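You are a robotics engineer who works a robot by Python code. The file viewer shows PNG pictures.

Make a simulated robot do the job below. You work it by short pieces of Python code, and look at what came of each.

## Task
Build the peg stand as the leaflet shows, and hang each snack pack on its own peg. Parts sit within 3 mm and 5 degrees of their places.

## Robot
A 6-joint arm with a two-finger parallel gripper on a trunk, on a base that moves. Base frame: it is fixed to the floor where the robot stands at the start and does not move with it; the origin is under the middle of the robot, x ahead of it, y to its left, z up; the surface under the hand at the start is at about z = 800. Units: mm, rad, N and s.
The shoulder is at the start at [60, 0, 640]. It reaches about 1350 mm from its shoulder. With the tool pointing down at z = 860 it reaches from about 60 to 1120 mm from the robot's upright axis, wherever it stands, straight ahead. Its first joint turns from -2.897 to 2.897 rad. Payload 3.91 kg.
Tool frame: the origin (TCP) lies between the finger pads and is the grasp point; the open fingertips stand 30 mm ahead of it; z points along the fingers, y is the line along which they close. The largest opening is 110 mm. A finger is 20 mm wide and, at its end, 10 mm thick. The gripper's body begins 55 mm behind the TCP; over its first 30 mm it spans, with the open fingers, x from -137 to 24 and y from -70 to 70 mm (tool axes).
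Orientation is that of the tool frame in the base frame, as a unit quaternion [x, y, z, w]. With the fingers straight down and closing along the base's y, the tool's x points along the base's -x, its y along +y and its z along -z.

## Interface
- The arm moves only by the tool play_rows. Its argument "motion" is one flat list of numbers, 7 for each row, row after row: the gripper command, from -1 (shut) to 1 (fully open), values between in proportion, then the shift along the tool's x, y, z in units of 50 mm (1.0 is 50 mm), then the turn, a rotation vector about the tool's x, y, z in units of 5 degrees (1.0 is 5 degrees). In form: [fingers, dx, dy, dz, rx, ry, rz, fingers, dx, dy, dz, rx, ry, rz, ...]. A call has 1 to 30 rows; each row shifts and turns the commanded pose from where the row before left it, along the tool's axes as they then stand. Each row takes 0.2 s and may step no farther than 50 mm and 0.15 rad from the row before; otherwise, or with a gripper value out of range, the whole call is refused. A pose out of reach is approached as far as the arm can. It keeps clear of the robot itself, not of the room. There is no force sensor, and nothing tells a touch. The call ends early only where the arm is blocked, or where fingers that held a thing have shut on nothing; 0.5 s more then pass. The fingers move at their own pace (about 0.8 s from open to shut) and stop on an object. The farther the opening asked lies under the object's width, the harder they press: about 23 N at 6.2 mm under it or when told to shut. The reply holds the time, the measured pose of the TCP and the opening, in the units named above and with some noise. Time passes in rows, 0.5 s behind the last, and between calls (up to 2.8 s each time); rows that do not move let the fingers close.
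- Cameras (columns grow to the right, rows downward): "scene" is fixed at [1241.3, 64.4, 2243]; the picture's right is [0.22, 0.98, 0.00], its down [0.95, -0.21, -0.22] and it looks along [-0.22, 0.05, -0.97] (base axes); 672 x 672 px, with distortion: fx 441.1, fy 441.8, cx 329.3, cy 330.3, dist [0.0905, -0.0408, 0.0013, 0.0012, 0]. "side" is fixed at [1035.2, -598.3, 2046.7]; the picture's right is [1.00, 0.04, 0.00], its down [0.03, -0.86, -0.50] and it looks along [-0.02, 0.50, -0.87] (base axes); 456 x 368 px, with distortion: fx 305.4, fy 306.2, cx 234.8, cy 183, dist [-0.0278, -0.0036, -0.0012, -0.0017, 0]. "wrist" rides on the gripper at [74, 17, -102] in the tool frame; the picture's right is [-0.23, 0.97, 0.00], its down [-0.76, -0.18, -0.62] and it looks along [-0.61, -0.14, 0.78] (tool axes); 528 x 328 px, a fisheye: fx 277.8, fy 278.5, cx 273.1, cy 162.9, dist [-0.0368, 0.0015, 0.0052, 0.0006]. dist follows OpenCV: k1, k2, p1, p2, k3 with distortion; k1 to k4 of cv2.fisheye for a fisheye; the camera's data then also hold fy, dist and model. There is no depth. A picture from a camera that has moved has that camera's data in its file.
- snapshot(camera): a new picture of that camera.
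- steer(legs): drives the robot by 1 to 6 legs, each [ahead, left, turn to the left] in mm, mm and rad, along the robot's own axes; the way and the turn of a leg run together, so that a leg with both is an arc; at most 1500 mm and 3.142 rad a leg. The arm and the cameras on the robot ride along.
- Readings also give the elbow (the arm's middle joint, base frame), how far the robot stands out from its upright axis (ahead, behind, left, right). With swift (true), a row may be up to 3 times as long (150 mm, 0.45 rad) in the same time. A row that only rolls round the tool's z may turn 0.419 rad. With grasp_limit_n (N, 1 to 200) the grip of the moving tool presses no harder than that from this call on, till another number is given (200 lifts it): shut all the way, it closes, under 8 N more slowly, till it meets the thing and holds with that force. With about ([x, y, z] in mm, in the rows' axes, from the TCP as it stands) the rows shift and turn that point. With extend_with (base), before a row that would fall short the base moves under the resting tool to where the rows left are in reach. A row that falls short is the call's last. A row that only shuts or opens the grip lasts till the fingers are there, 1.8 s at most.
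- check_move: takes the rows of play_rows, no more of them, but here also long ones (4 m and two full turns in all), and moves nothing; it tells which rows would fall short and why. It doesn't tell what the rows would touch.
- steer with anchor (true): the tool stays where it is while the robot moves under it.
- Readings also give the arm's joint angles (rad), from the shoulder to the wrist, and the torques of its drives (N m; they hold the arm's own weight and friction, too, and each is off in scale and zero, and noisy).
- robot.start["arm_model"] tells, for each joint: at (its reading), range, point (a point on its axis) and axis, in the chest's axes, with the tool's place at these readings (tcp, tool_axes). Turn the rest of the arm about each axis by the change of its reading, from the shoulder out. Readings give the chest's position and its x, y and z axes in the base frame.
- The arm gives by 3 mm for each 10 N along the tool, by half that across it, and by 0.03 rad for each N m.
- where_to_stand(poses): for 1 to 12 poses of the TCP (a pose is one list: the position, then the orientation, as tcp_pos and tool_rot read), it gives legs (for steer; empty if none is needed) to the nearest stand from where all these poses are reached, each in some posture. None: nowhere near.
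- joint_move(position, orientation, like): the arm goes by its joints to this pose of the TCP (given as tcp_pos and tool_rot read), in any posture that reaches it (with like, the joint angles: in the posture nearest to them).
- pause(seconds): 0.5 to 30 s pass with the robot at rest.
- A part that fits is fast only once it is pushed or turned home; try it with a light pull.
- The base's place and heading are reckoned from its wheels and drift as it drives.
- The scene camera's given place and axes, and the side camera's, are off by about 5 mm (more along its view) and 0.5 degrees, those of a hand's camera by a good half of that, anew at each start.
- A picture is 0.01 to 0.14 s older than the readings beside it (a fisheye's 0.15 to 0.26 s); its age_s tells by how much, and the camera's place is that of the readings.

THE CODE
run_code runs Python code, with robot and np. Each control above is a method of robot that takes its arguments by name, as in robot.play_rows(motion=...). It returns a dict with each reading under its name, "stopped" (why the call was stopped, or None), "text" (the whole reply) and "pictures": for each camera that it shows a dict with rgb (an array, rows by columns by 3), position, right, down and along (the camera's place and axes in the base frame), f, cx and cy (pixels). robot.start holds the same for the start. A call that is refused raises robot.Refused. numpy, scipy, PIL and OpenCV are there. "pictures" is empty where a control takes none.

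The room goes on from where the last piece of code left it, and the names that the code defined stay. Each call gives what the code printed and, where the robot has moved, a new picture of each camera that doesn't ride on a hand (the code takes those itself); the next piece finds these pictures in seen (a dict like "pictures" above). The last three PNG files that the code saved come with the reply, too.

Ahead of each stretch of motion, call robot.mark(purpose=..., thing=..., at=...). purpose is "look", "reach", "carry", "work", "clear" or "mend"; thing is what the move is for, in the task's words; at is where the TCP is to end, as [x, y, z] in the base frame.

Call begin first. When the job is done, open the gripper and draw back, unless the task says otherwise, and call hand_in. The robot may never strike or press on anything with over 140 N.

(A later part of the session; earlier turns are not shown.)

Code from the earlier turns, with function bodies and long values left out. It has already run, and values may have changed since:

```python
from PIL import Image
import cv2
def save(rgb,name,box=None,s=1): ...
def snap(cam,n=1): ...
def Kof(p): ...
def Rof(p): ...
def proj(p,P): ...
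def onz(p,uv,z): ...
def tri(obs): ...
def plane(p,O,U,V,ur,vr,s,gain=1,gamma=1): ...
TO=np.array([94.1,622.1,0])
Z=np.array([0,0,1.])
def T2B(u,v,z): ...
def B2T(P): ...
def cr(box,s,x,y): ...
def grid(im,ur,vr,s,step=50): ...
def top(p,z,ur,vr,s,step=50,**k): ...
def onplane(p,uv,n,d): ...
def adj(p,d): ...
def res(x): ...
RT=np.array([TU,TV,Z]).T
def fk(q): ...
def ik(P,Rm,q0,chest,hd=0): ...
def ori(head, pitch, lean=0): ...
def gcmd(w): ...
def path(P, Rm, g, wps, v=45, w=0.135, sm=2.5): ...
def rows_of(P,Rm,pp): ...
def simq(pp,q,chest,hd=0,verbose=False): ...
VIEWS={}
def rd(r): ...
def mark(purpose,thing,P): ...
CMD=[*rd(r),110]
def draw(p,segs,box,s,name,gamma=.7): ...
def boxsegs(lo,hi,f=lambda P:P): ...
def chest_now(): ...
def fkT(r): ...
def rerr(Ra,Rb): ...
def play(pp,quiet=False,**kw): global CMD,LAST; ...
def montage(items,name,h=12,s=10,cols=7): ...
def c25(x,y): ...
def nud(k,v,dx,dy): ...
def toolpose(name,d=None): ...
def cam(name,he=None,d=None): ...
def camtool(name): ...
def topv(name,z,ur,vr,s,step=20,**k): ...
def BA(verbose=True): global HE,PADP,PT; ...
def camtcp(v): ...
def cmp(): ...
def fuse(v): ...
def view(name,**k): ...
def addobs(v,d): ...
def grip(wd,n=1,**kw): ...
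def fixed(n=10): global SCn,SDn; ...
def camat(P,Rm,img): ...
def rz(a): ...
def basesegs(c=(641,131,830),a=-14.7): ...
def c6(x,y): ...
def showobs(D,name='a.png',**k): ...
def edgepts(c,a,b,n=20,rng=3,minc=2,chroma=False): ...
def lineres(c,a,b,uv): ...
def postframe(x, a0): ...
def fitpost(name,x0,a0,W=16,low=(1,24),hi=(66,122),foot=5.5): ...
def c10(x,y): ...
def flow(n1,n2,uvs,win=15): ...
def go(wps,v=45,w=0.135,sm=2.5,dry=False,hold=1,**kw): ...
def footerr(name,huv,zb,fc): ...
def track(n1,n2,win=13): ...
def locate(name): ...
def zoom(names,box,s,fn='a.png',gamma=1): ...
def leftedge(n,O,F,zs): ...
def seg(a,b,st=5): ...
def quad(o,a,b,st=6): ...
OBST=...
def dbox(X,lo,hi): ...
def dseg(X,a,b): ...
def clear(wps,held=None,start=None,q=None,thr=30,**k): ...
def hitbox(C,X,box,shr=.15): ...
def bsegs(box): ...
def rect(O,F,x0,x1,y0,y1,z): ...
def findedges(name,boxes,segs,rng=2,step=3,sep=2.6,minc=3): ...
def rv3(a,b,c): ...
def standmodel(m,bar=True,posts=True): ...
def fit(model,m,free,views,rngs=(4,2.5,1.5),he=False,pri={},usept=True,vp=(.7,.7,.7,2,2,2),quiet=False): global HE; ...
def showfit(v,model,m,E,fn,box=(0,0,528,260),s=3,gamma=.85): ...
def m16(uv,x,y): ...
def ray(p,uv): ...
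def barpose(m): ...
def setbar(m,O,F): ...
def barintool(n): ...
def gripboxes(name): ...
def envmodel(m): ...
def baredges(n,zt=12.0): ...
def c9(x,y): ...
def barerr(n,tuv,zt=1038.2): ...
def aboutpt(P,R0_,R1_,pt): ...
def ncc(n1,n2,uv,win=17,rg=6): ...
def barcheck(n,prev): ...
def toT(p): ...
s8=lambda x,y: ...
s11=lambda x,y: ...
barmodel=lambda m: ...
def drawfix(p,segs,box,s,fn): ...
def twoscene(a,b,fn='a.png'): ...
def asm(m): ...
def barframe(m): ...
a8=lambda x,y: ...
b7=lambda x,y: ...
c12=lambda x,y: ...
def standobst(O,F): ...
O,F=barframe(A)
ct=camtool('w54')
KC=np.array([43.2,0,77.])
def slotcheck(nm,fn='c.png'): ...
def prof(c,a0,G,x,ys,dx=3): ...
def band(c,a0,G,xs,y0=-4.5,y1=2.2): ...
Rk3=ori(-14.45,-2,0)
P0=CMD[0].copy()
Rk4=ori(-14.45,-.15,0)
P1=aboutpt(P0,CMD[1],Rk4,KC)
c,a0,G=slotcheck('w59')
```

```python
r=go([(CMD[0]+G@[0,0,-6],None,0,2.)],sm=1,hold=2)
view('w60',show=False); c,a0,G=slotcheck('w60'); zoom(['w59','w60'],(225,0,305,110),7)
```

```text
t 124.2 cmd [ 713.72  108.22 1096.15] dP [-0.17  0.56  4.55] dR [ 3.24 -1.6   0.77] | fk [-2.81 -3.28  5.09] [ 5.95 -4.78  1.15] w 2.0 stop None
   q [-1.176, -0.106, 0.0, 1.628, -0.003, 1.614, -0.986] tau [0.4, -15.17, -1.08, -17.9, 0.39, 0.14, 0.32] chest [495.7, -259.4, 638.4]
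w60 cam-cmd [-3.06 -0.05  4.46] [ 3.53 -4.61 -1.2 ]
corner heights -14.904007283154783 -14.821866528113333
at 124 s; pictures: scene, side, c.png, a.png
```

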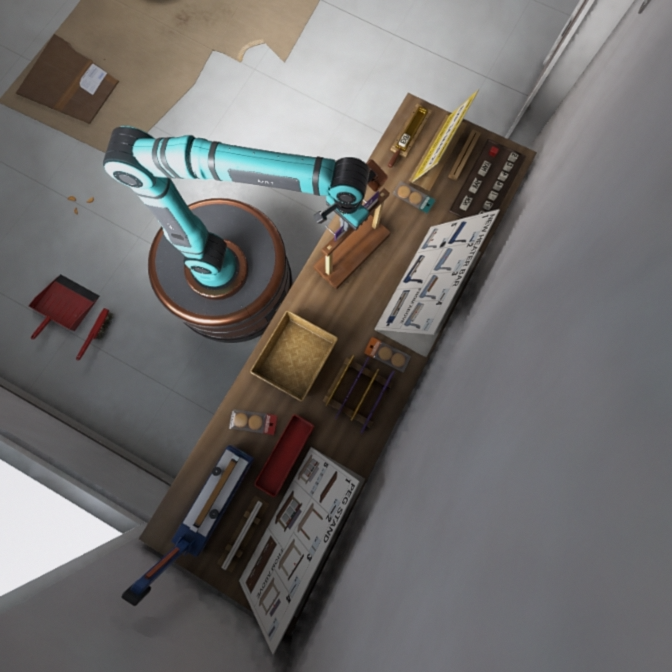

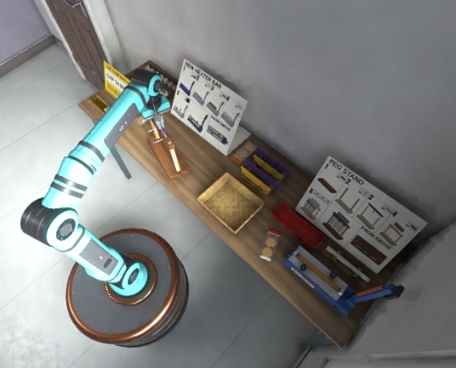

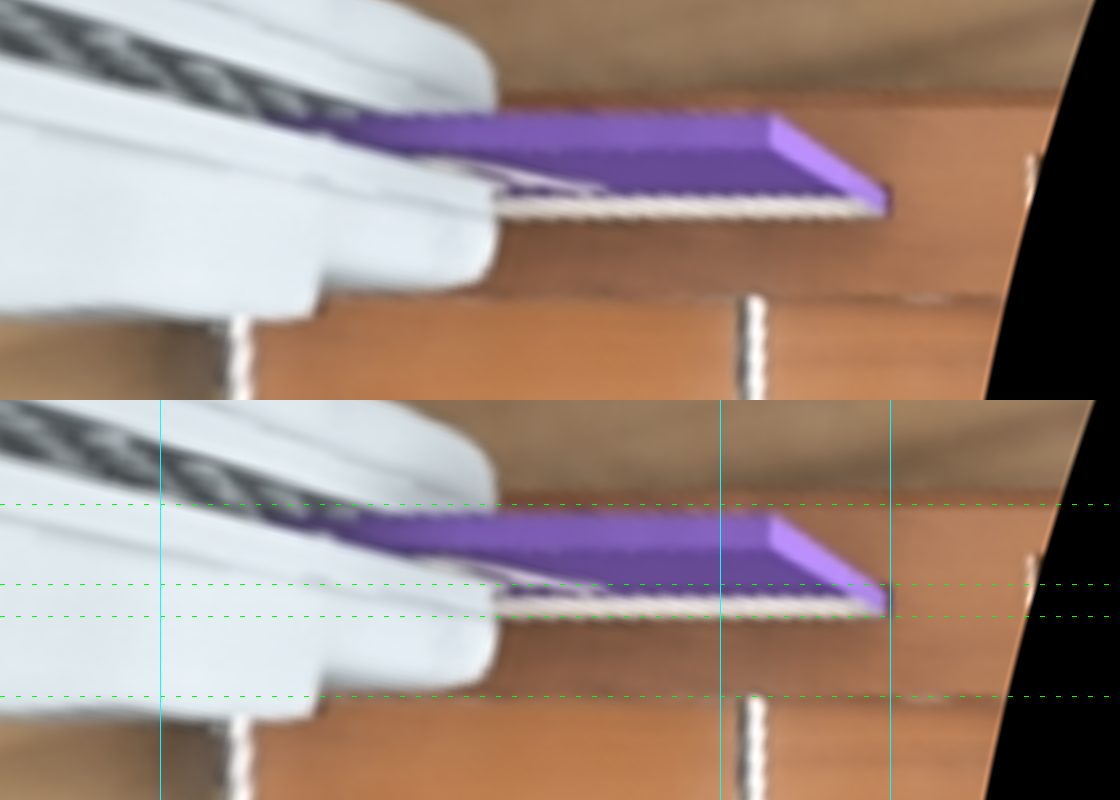

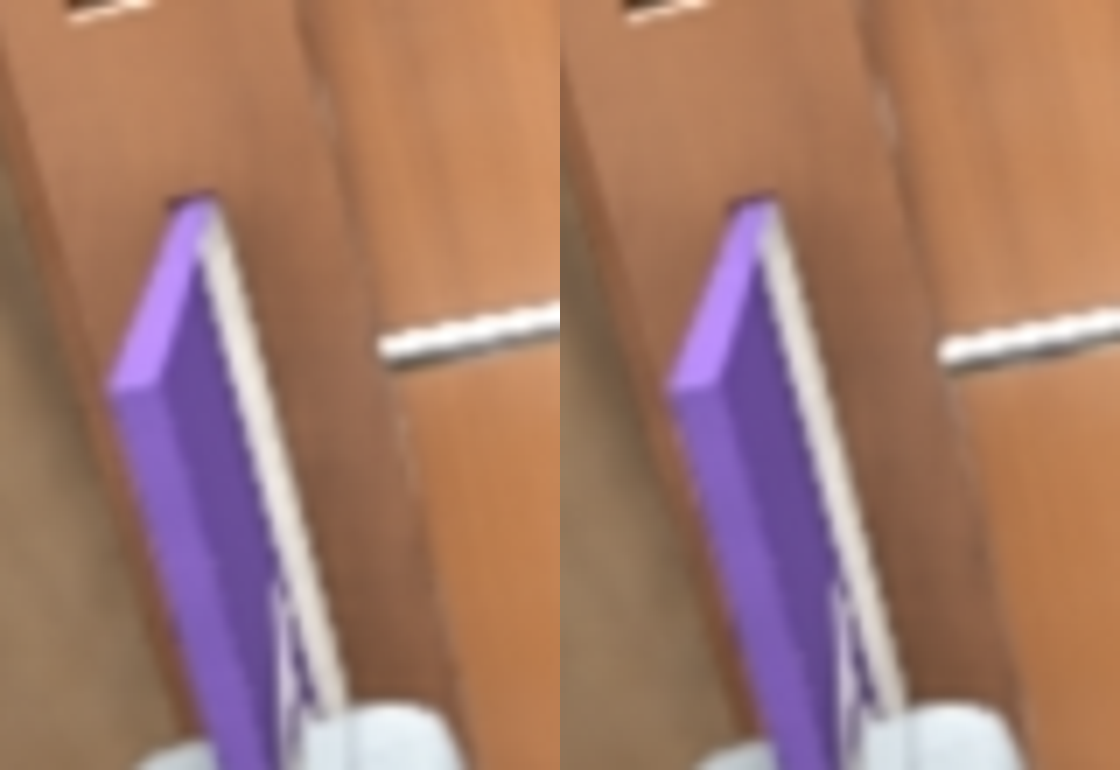

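```python
for k in list(VIEWS)[:14]:
    print(k,np.round(VIEWS[k]['tcp']),np.round(VIEWS[k]['R'][:,2],2))
ims=[cv2.resize(VIEWS[k]['rgb'],(352,219)) for k in list(VIEWS)[:12]]
Image.fromarray(np.vstack([np.hstack(ims[i:i+4]) for i in(0,4,8)])).save('a.png')
```

```text
w0 [ 666.  -29. 1080.] [-0. -0. -1.]
w1 [1162.   64. 1080.] [-0. -0. -1.]
w2 [1399.   51. 1039.] [-0.09  0.15 -0.98]
w3 [1543.   52.  986.] [-0.34 -0.03 -0.94]
w4 [1591.   66.  881.] [-0.34 -0.03 -0.94]
w5 [1593.   66.  836.] [-0.34 -0.03 -0.94]
w6 [1593.   66.  835.] [-0.34 -0.03 -0.94]
w7 [1516.   60.  836.] [-0.34 -0.03 -0.94]
w8 [1516.   60.  836.] [-0.34 -0.03 -0.94]
w9 [ 928.   51. 1002.] [ 0.41  0.58 -0.71]
w10 [829.  62. 946.] [ 0.28  0.87 -0.41]
w11 [748.  74. 902.] [ 0.23  0.91 -0.34]
w11b [748.  74. 902.] [ 0.23  0.91 -0.34]
w12 [745.  70. 890.] [ 0.23  0.91 -0.34]
at 124 s; pictures: a.png
```

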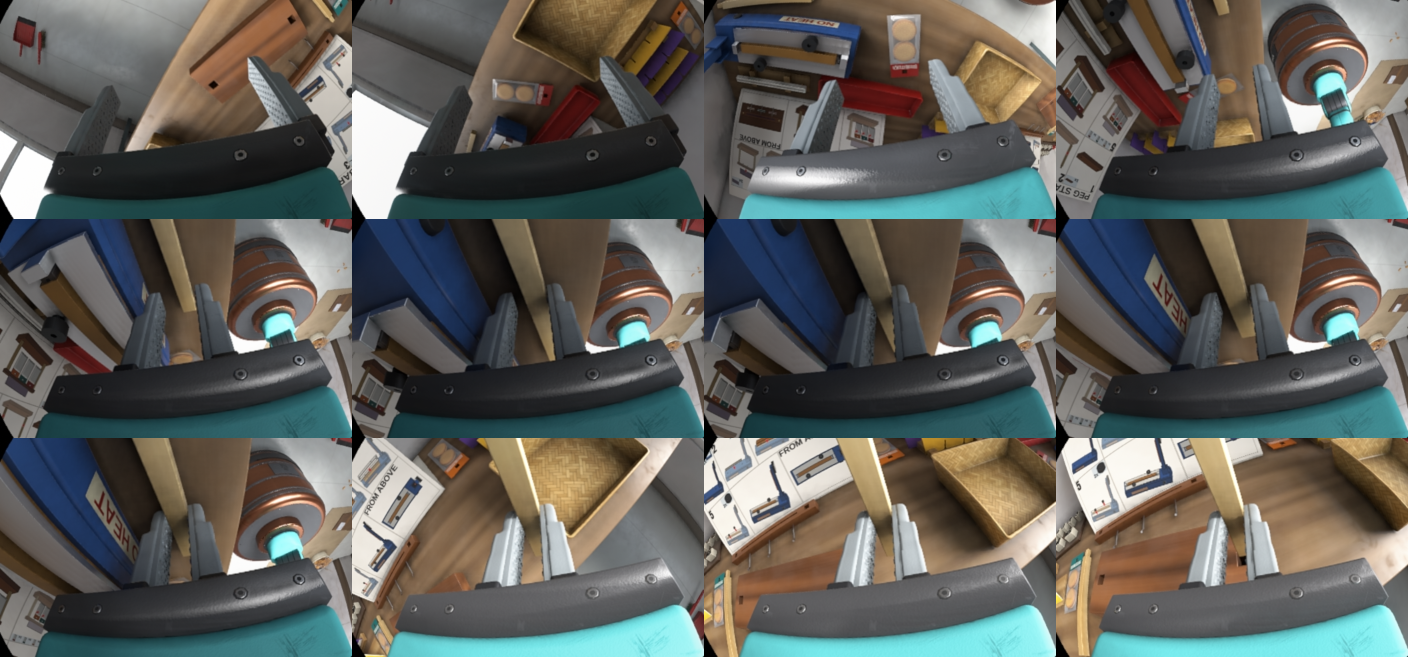

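```python
def big(rgbf,box,s,rot=0,gamma=.7,gain=1):
    im=Image.fromarray(np.clip(255*(gain*rgbf/255)**gamma,0,255).astype(np.uint8)).crop(box); im=im.resize((int(im.width*s),int(im.height*s)),Image.BICUBIC); return im.rotate(rot,expand=True,resample=Image.BICUBIC)
big(VIEWS['w2']['rgbf'],(20,120,320,300),4.5,180,gain=1.5).save('a.png')
big(VIEWS['w4']['rgbf'],(0,160,110,320),7,210,gain=2).save('b.png')
big(SCn['rgbf'],(235,440,370,660),5,120,gain=1.5).save('c.png')
```

```text
at 124 s; pictures: a.png, b.png, c.png
```

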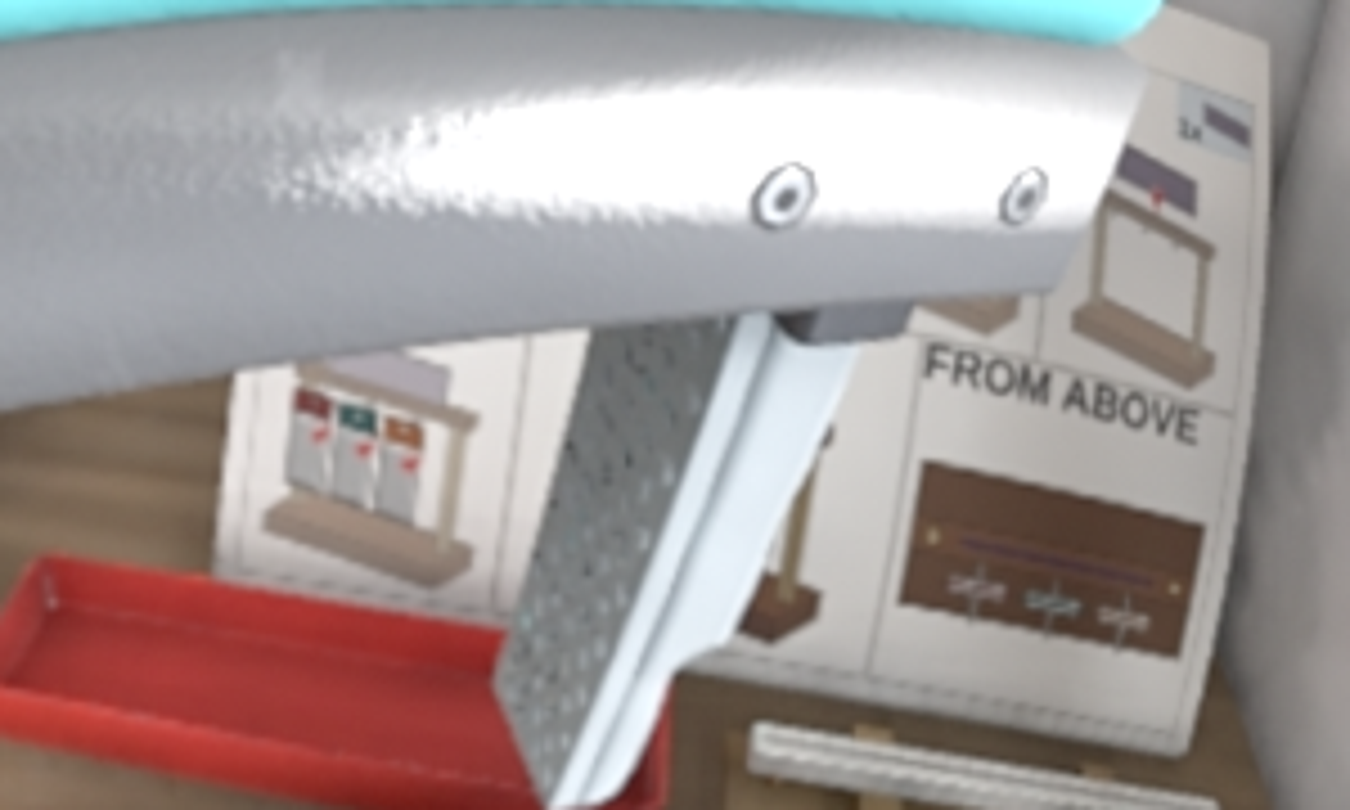

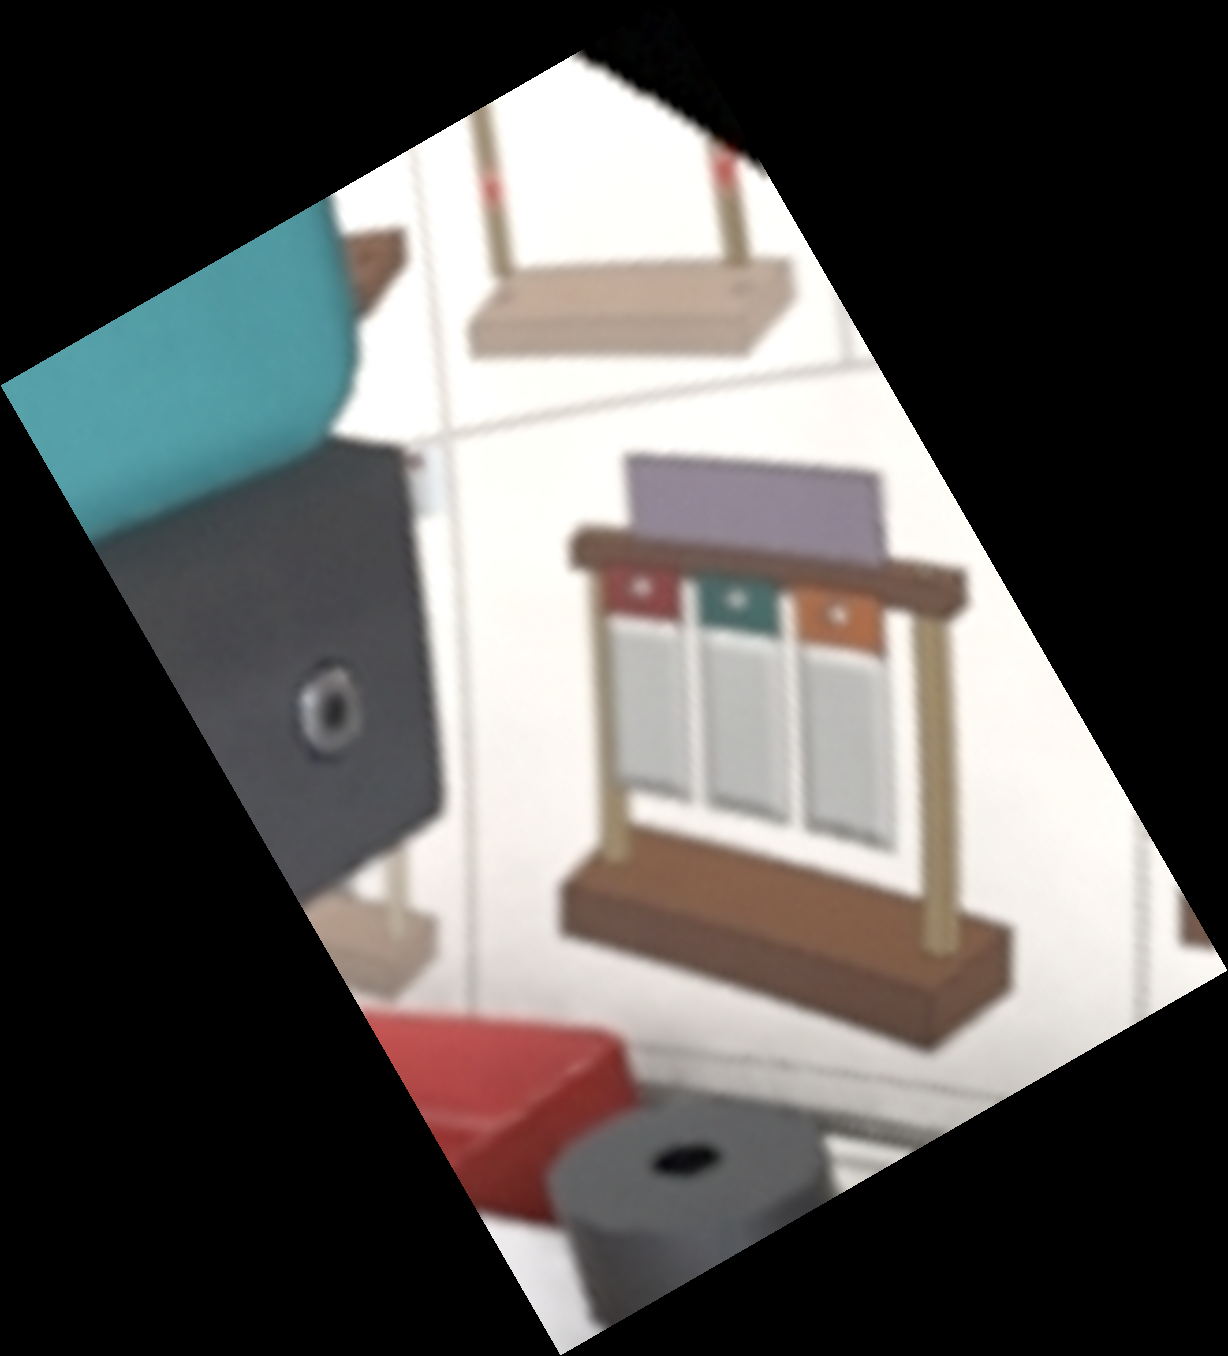

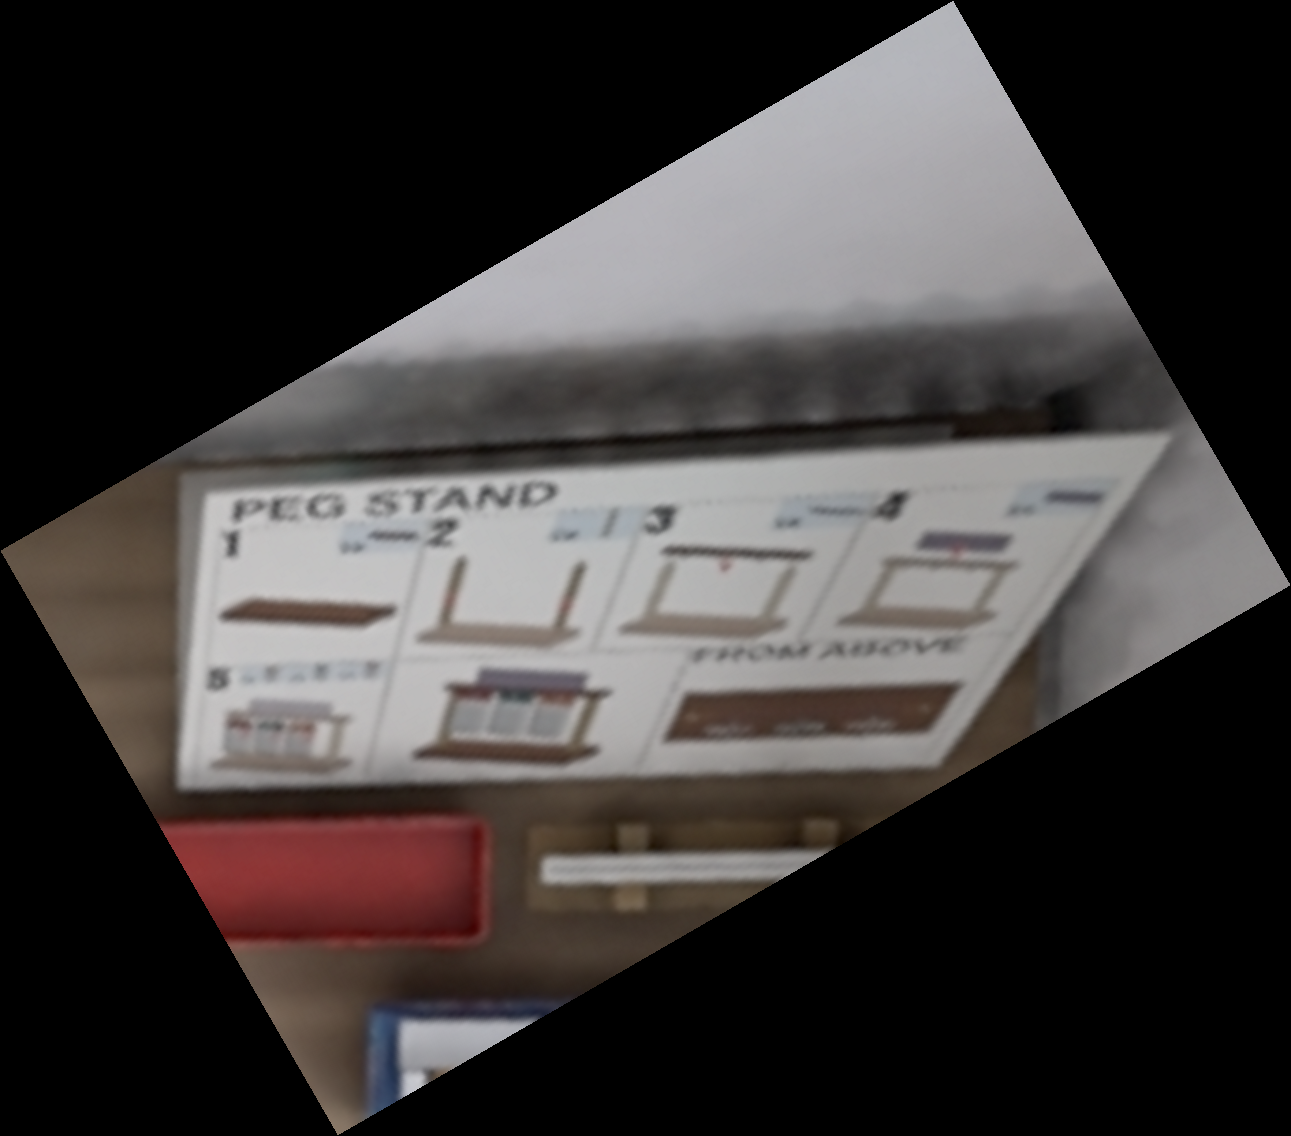

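```python
def best(X,n=8):
    L=[]
    for k in VIEWS:
        c=cam(k); uv=proj(c,np.array(X,float)); d=np.linalg.norm(c['position']-X)
        if (np.array(X)-c['position'])@c['along']>0.3*d and 10<uv[0]<520 and 8<uv[1]<320 and not any(hitbox(c['position'],np.array([X],float),b)[0] for b in gripboxes(k)): L.append((round(d),k,np.round(uv),round(np.degrees(np.arcsin((c['position'][2]-X[2])/d)))))
    return sorted(L,key=lambda t:t[0])[:n]
for nm,X in[('teal',(376,211,808)),('orange',(926,400,808)),('red',(1327,125,808))]:
    L=best(X,24); print(nm,[(l[0],l[1],l[3]) for l in L])
    ims=[]
    for d,k,uv,el in L:
        h=int(278*95/d); im=big(VIEWS[k]['rgbf'],(int(uv[0])-h,int(uv[1])-h,int(uv[0])+h,int(uv[1])+h),110/h+1e-3,0,.8); im=np.array(im)[:220,:220].copy(); cv2.putText(im,k,(3,14),0,.5,(0,255,0)); ims.append(im)
    while len(ims)%6: ims.append(np.zeros((220,220,3),np.uint8))
    Image.fromarray(np.vstack([np.hstack(ims[i:i+6]) for i in range(0,len(ims),6)])).save(nm+'.png')
```

```text
teal [(267, 'w30', 43), (269, 'w31', 44), (280, 'w29', 46), (291, 'w28', 48), (456, 'w16', 21), (461, 'w12', 23), (461, 'w14', 23), (461, 'w15', 23), (462, 'w13', 23), (469, 'w11b', 25), (470, 'w11', 25), (493, 'w33', 53), (504, 'w32', 50), (552, 'w10', 26)]
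orange [(477, 'w10', 30), (488, 'w9', 40), (498, 'w41', 43), (499, 'w42', 43), (502, 'w40', 44), (502, 'w45', 45), (502, 'w47', 45), (507, 'w39', 44), (509, 'w38', 45), (509, 'w44', 46), (513, 'w43', 46), (515, 'w37', 45), (516, 'w46', 47), (530, 'w60', 47), (531, 'w59', 47), (536, 'w58', 48), (537, 'w57', 48), (541, 'w56', 49), (548, 'w55', 49), (550, 'w1', 42)]
red [(366, 'w2', 59), (445, 'w1', 56)]
at 124 s; pictures: teal.png, orange.png, red.png
```

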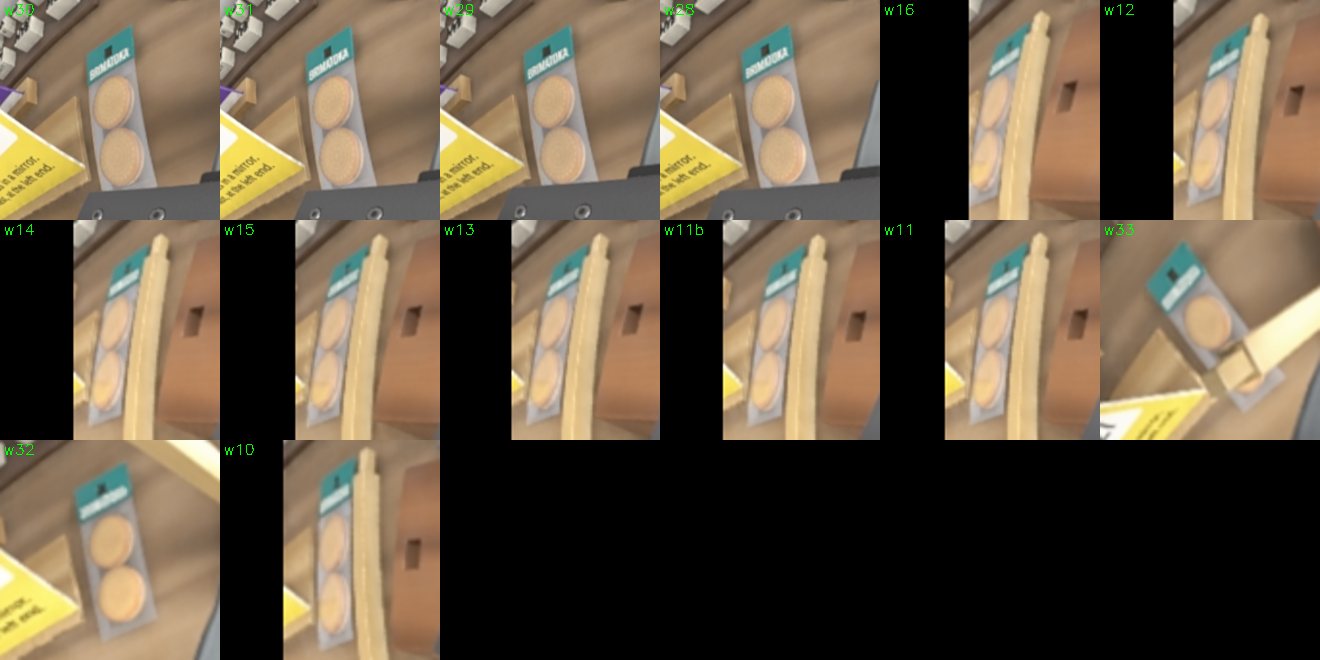

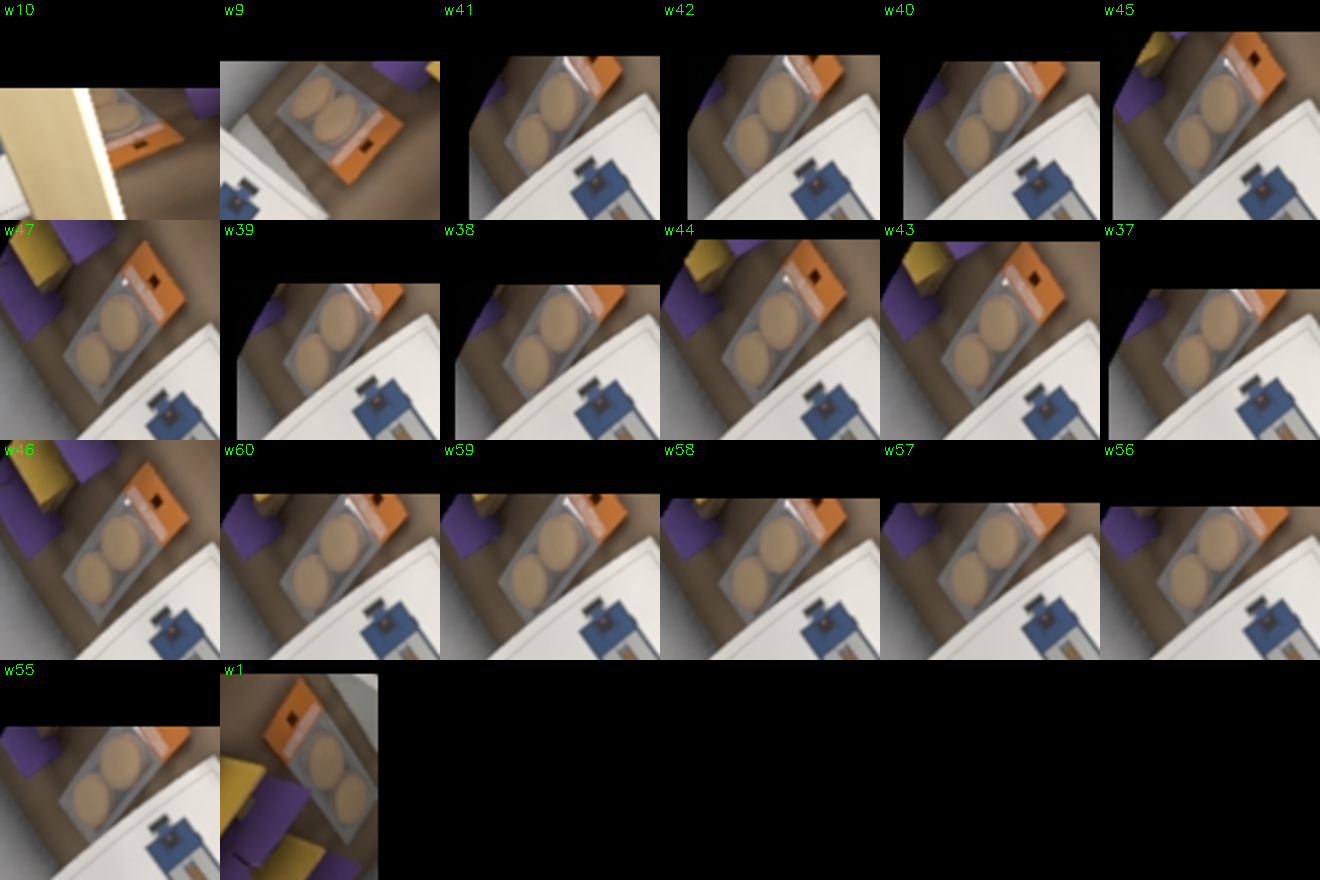

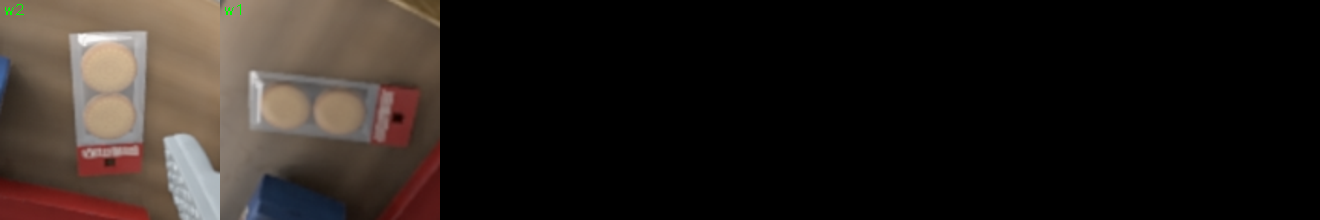

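```python
c=cam('w2')
def px(x,y): return np.array([20+(1350-x)/4.5-.5,120+(810-y)/4.5-.5])
cs=[px(925,461),px(1205,524),px(1177,659),px(897,603)]
D=np.array([ray(c,u)[0] for u in cs]); n=D.mean(0); n/=np.linalg.norm(n); e1=np.cross(n,Z); e1/=np.linalg.norm(e1); e2=np.cross(n,e1)
q=np.c_[D@e1,D@e2]/(D@n)[:,None]
H=cv2.getPerspectiveTransform(np.float32([[-135,55],[135,55],[135,-55],[-135,-55]]),np.float32(q))
xs=np.arange(-150,150,.25); ys=np.arange(70,-75,-.25); Xg=np.dstack([*np.meshgrid(xs,ys),np.ones((len(ys),len(xs)))])@H.T; Xg/=Xg[...,2:]
W=c['position']+300*(Xg[...,:1]*e1+Xg[...,1:2]*e2+n); uv=proj(c,W.reshape(-1,3)).reshape(len(ys),len(xs),2).astype(np.float32)
im=np.clip(255*(np.clip(cv2.remap(c['rgbf'].astype(np.float32),uv[...,0],uv[...,1],cv2.INTER_CUBIC),0,255)*1.7/255)**.7,0,255).astype(np.uint8)
for y in range(-60,61,10):
    for x in(0,440,720,1150): cv2.line(im,(x,(70-y)*4),(x+25,(70-y)*4),(0,255,0),1)
    cv2.putText(im,str(y),(2,(70-y)*4-2),0,.4,(0,0,255))
Image.fromarray(im).save('a.png')
print(VIEWS['w12']['q'],VIEWS['w10']['q'],VIEWS['w9']['q']); print([j['range'] for j in robot.start['arm_model']['joints']] if 'joints' in robot.start['arm_model'] else robot.start['arm_model'])
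```

```text
[-1.436, -0.339, 0.0, 2.473, -1.639, 0.778, -1.115] [-1.234, -0.466, 0.0, 2.417, -1.375, 0.649, -1.485] [-0.965, -0.457, 0.0, 2.194, -0.66, 0.883, -2.121]
{'at': [-0.29932, -0.10053, 0.0, 1.66051, -0.00017, 1.57987, 0.29932], 'range': [[-2.86234, 2.86234], [-1.46608, 2.05949], [0.0, 0.0], [0.03491, 2.56563], [-2.86234, 2.86234], [-2.00713, 2.00713], [-3.00197, 3.00197]], 'point': [[-1.2, -0.2, -149.3], [-1.6, -0.3, 0.7], [-19.1, -5.6, 177.6], [-15.9, -4.6, 595.1], [150.8, 46.9, 643.7], [506.3, 156.7, 648.6], [506.6, 156.7, 578.6]], 'axis': [[0.0025, 0.0005, -1.0], [-0.2949, 0.9555, -0.0003], [0.0, 0.0, 0.0], [-0.2949, 0.9555, -0.0003], [0.9554, 0.2949, 0.0133], [-0.2949, 0.9555, -0.0004], [0.0042, 0.0009, -1.0]], 'slides': [False, False, False, False, False, False, False], 'tcp': [507.2, 156.8, 443.6], 'tool_axes': [[-1.0, -0.0001, -0.0042], [-0.0001, 1.0, 0.0009], [0.0042, 0.0009, -1.0]]}
at 124 s; pictures: a.png
```

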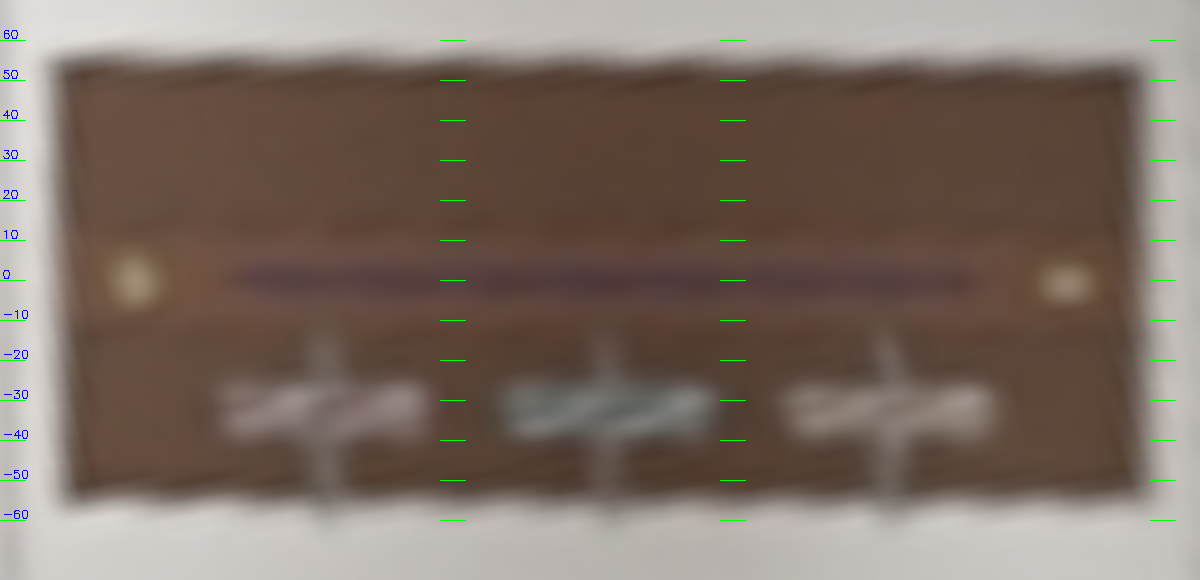

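```python
a=topv('w30',807,(300,440),(120,310),4.5,10); b=top(SCn,807,(300,440),(120,310),4.5,10)
Image.fromarray(np.hstack([np.array(a),np.array(b)])).save('a.png')
a=topv('w50',807,(260,400),(120,310),4.5,10); b=topv('w49',807,(300,440),(120,310),4.5,10)
Image.fromarray(np.hstack([np.array(a),np.array(b)])).save('b.png')
uv=proj(cam('w30'),np.array([360,220,807.])); big(VIEWS['w30']['rgbf'],(int(uv[0])-70,int(uv[1])-75,int(uv[0])+70,int(uv[1])+75),7,0,.9).save('c.png')
```

```text
at 124 s; pictures: a.png, b.png, c.png
```

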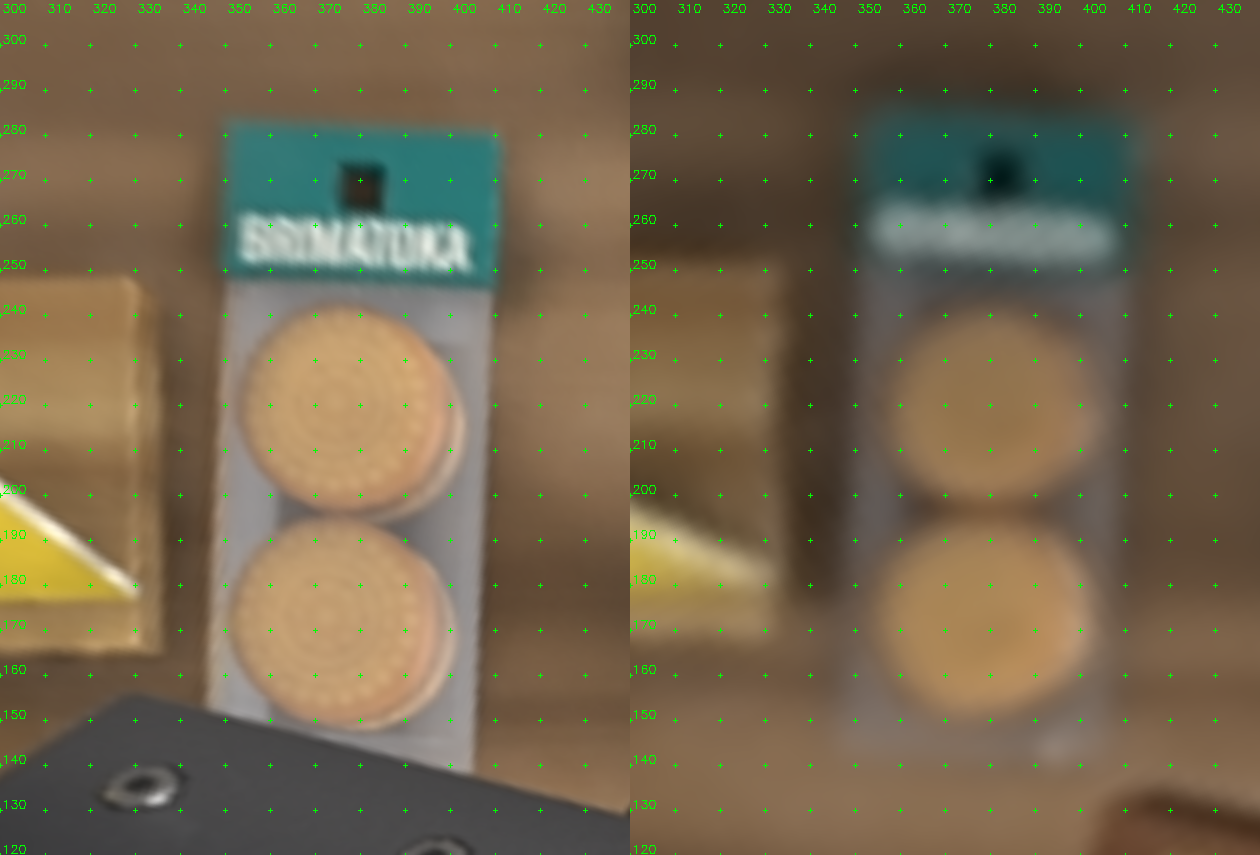

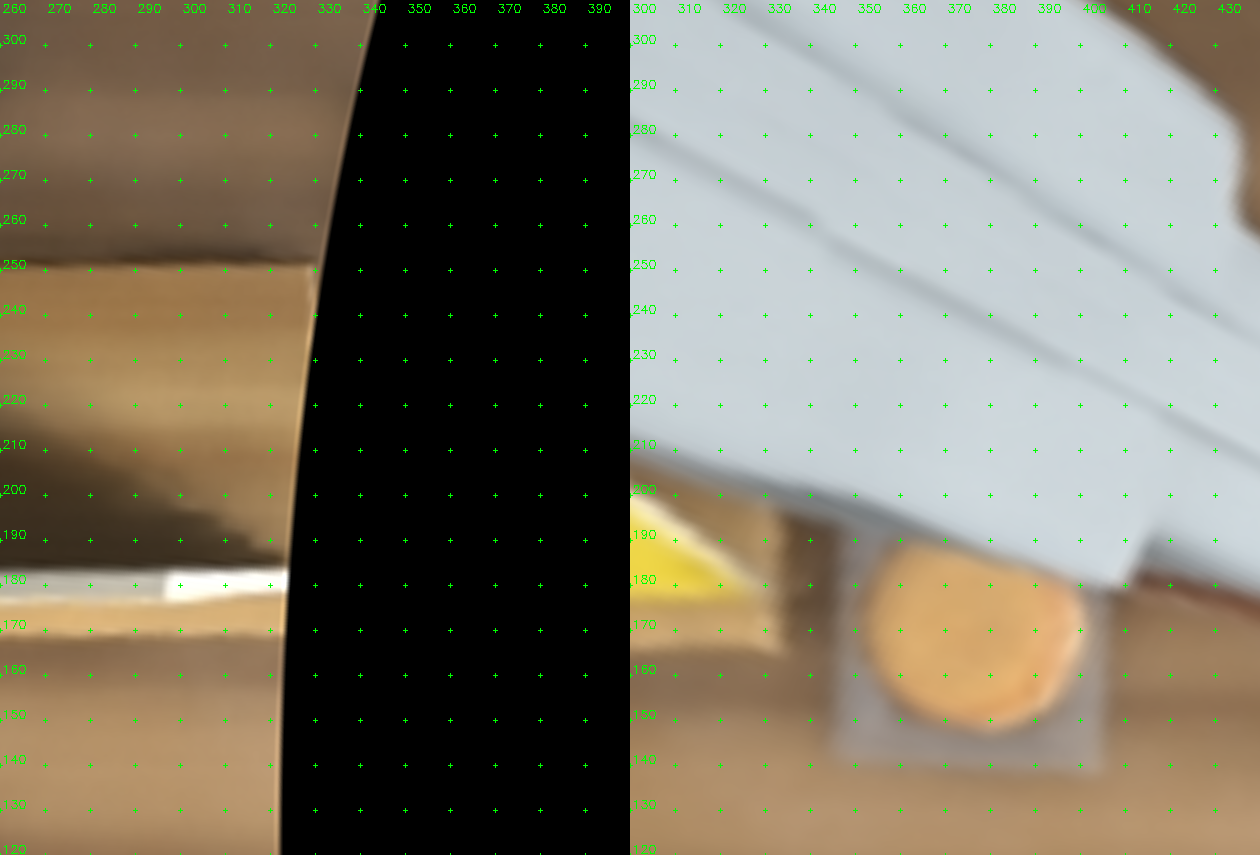

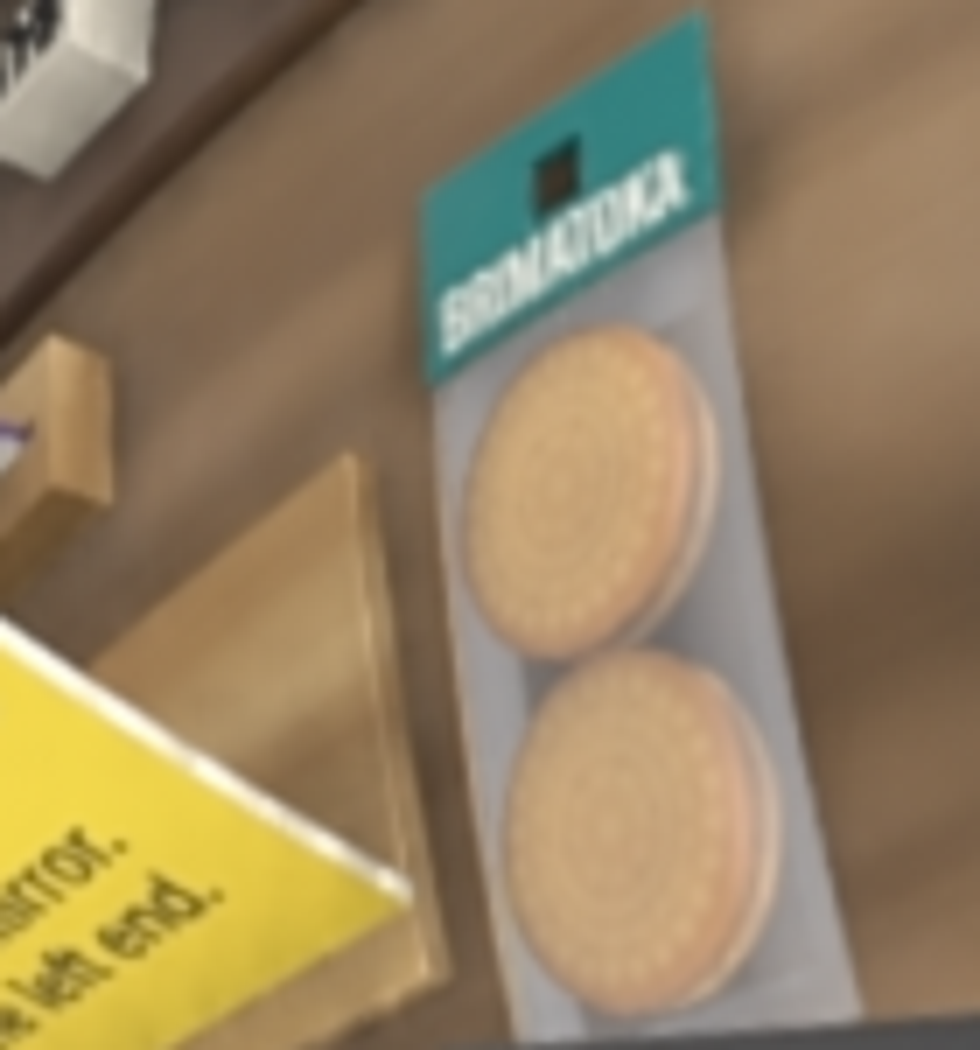

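```python
OBST['card']=(quad(O+F@[-90,0,0],F@[180,0,0],np.array([0,0,53.])),1.5)
OBST['foot']=(quad(np.array([230,166,807.]),np.array([100.5,0,0]),np.array([0,85.,0])),0)
def hv(h): return np.array([np.cos(np.radians(h)),np.sin(np.radians(h)),0])
def grasp_pose(hole,head,t,d=46,B=False,zlow=802.8,zs=807.):
    R=ori(head-180,t) if B else ori(head,-t); tt=np.radians(t)
    zt=30-((zs-zlow)-10*np.sin(tt))/np.cos(tt)   # tool z at which the seam plane crosses the finger axis
    Gp=np.r_[hole[:2],zs]-d*hv(head); P=Gp-R[:,2]*zt
    Hh=(np.r_[hole[:2],zs]-P)@R; Fp=R.T@np.array([hv(head),np.cross(Z,hv(head)),Z]).T
    return P,R,Hh,Fp
def heldpack(Hh,Fp): return [(Hh,Fp,(-22,-31,-1),(13,31,1)),(Hh,Fp,(-130,-30,-7),(-22,30,7))]
HB=-14.4+90
def hang_pose(x,y,Hh,t,B=False,dz=0):
    R=ori(HB-180,-(90-t)) if B else ori(HB,90-t); return O+F@[x,y,-14.5+dz]-R@Hh,R
t=15
Pg,Rg,Hh,Fp=grasp_pose(np.array([380.3,268.5]),87.3,t); print(Pg,Hh,proj(ct,Hh),proj(ct,Hh+13*Fp[:,0]))
P0=CMD[0].copy()
w1=[(P0+[0,0,60],None,20),(np.array([520,200,1130.]),ori(45,-5),50),(Pg-Rg[:,2]*140+[25,0,0],Rg,68),(Pg-Rg[:,2]*40,Rg,68),(Pg,Rg,68)]
q,s=clear(w1)
Ph,Rh=hang_pose(0,-80,Hh,t); Pe,_=hang_pose(0,-32,Hh,t); print(Ph,Pe)
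w2=[(Pg+[10,0,60],Rg,60),(np.array([425,170,990.]),ori(85,5),60),(np.array([455,20,1000.]),ori(80,45),60),(np.array([560,-25,985.]),ori(77,65),60),(Ph,Rh,60)]
q,s=clear(w2,heldpack(Hh,Fp),start=s,q=q)
for x,B in[(70,False),(-70,True),(-70,False)]:
  for tt in(15,20,25):
    _,_,H2,_=grasp_pose(np.array([0,0.]),0,tt,B=B); P,R=hang_pose(x,-85,H2,tt,B); q0=q.copy(); q0[6]+=np.pi*B
    print(x,B,tt,ik(TO+RT@P,RT@R,q0,*chest_now()))
```

```text
[378.48 229.88 834.37] [44.43 -0.   16.43] [244.33  47.56] [235.46  21.16]
rows 21 err 0.0000 end [-1.48  0.47  1.4   0.17  1.48 -2.49] maxstep [0.03 0.05 0.07 0.02 0.07 0.12] margin [1.38 1.36 0.94 2.69 0.28 0.51]
   clear: {'fing/card': (-0.6, 0), 'body/sign': (1.7, 18), 'fing/sign': (21.2, 18), 'wrist/sign': (6.1, 19), 'fing/foot': (3.4, 20), 'fing/table': (1.8, 20), 'fore/bar': (22.7, 20)}
[640.24  15.67 985.58] [652.13  62.17 985.46]
rows 17 err 0.0000 end [-1.77 -0.34  2.32 -1.47  1.11 -1.24] maxstep [0.07 0.08 0.1  0.16 0.08 0.15] margin [0.95 1.12 0.25 1.4  0.48 0.51]
   clear: {'body/sign': (0.0, 0), 'fing/sign': (16.6, 1), 'wrist/sign': (6.5, 0), 'held/sign': (18.5, 0), 'fing/table': (9.9, 0), 'held/table': (7.1, 0), 'fore/bar': (26.5, 0), 'fing/foot': (7.4, 0), 'held/foot': (16.3, 0), 'held/pegs': (19.0, 16)}
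70 False 15 (array([-1.7 , -0.47,  0.  ,  2.4 , -1.47,  1.05, -1.3 ]), np.float64(2.765210913474877e-07))
70 False 20 (array([-1.68, -0.48,  0.  ,  2.37, -1.35,  1.02, -1.4 ]), np.float64(5.332563867921738e-07))
70 False 25 (array([-1.66, -0.48,  0.  ,  2.33, -1.23,  1.  , -1.5 ]), np.float64(8.816748053958795e-07))
-70 True 15 (array([-1.84, -0.22,  0.  ,  2.23, -1.45,  1.18,  1.94]), np.float64(2.1469512331847327e-07))
-70 True 20 (array([-1.83, -0.23,  0.  ,  2.2 , -1.35,  1.14,  1.86]), np.float64(2.941901523240863e-07))
-70 True 25 (array([-1.82, -0.24,  0.  ,  2.17, -1.24,  1.12,  1.78]), np.float64(5.12968516643311e-07))
-70 False 15 (array([-1.84, -0.22,  0.  ,  2.23, -1.45,  1.18, -1.2 ]), np.float64(2.1452972428852357e-07))
-70 False 20 (array([-1.83, -0.23,  0.  ,  2.2 , -1.35,  1.14, -1.28]), np.float64(2.9433247676287117e-07))
-70 False 25 (array([-1.82, -0.24,  0.  ,  2.17, -1.24,  1.12, -1.37]), np.float64(5.132448979676987e-07))
at 124 s; pictures: none, as the robot has not moved
```

```python
for t in(18,20,23,26):
    Pg,Rg,Hh,Fp=grasp_pose(np.array([380.3,268.5]),87.3,t); print(t,Pg,Hh,proj(ct,Hh),proj(ct,Hh+13*Fp[:,0]),'sign corner in tool',(np.array([329,240.3,964])-Pg)@Rg)
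    w1=[(P0+[0,0,60],None,20),(np.array([520,200,1130.]),ori(45,-5),50),(Pg-Rg[:,2]*140+[25,0,0],Rg,68),(Pg-Rg[:,2]*40,Rg,68),(Pg,Rg,68)]
    q,s=clear(w1); ch,hd=chest_now(); print(np.round(B2T(ch+fk(q)[2])[3:]))
fixed(8); big(SCn['rgbf'],(90,110,460,310),3.5,0,.9).save('a.png'); big(SDn['rgbf'],(10,50,210,260),4.5,0,.9).save('b.png')
```

```text
18 [378.55 231.45 834.42] [43.75  0.   14.62] [244.35  50.16] [235.27  24.21] sign corner in tool [ -33.86  -49.91 -125.25]
rows 21 err 0.0000 end [-1.47  0.48  1.38  0.2   1.53 -2.5 ] maxstep [0.03 0.05 0.08 0.02 0.08 0.12] margin [1.39 1.36 0.94 2.67 0.24 0.5 ]
   clear: {'fing/card': (-0.4, 0), 'body/sign': (9.8, 19), 'fing/sign': (26.9, 18), 'fore/card': (24.6, 18), 'wrist/sign': (10.4, 19), 'fing/foot': (3.5, 20), 'fing/table': (1.8, 20), 'fore/bar': (18.7, 20)}
[[ 698. -139. 1143.]
 [ 592.    8. 1137.]
 [ 384.  296. 1029.]
 [ 383.  275.  963.]]
20 [378.6  232.52 834.41] [43.23  0.   13.44] [244.42  52.06] [235.2  26.5] sign corner in tool [ -39.21  -49.91 -123.63]
rows 21 err 0.0000 end [-1.47  0.49  1.37  0.22  1.56 -2.5 ] maxstep [0.03 0.06 0.08 0.03 0.08 0.12] margin [1.4  1.36 0.94 2.65 0.21 0.5 ]
   clear: {'fing/card': (-0.4, 0), 'body/sign': (15.2, 19), 'fore/card': (20.2, 18), 'wrist/sign': (13.5, 20), 'fing/foot': (3.7, 20), 'fing/table': (1.8, 20), 'fore/bar': (16.0, 20), 'fore/postA': (26.9, 20)}
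[[ 696. -133. 1139.]
 [ 591.   14. 1133.]
 [ 384.  304. 1027.]
 [ 383.  280.  961.]]
23 [378.68 234.14 834.32] [42.34  0.   11.71] [244.59  55.18] [235.2   30.35] sign corner in tool [ -47.16  -49.91 -120.86]
rows 21 err 0.0000 end [-1.46  0.51  1.35  0.24  1.61 -2.51] maxstep [0.03 0.06 0.08 0.03 0.07 0.12] margin [1.41 1.36 0.94 2.62 0.17 0.49]
   clear: {'fing/card': (-0.4, 0), 'fore/card': (13.6, 18), 'body/sign': (20.6, 20), 'wrist/sign': (18.6, 20), 'fore/bar': (11.9, 20), 'fore/postA': (22.1, 20), 'fing/table': (1.8, 20), 'fing/foot': (3.7, 20)}
[[ 694. -125. 1133.]
 [ 590.   24. 1128.]
 [ 385.  316. 1023.]
 [ 384.  289.  959.]]
26 [378.76 235.78 834.15] [41.34  0.   10.04] [244.85  58.6 ] [235.35  34.68] sign corner in tool [ -54.97  -49.91 -117.66]
rows 21 err 0.0000 end [-1.45  0.53  1.33  0.27  1.65 -2.52] maxstep [0.03 0.07 0.09 0.04 0.08 0.11] margin [1.41 1.36 0.94 2.59 0.12 0.49]
   clear: {'fing/card': (-0.4, 0), 'cam/leaf2': (20.0, 16), 'fore/card': (7.0, 18), 'fore/postA': (17.1, 20), 'body/sign': (25.2, 20), 'fore/bar': (7.7, 20), 'fing/foot': (3.7, 20), 'wrist/sign': (24.3, 20), 'fing/table': (1.8, 20)}
[[ 691. -116. 1127.]
 [ 588.   33. 1123.]
 [ 385.  327. 1018.]
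 [ 384.  297.  955.]]
at 124 s; pictures: a.png, b.png
```

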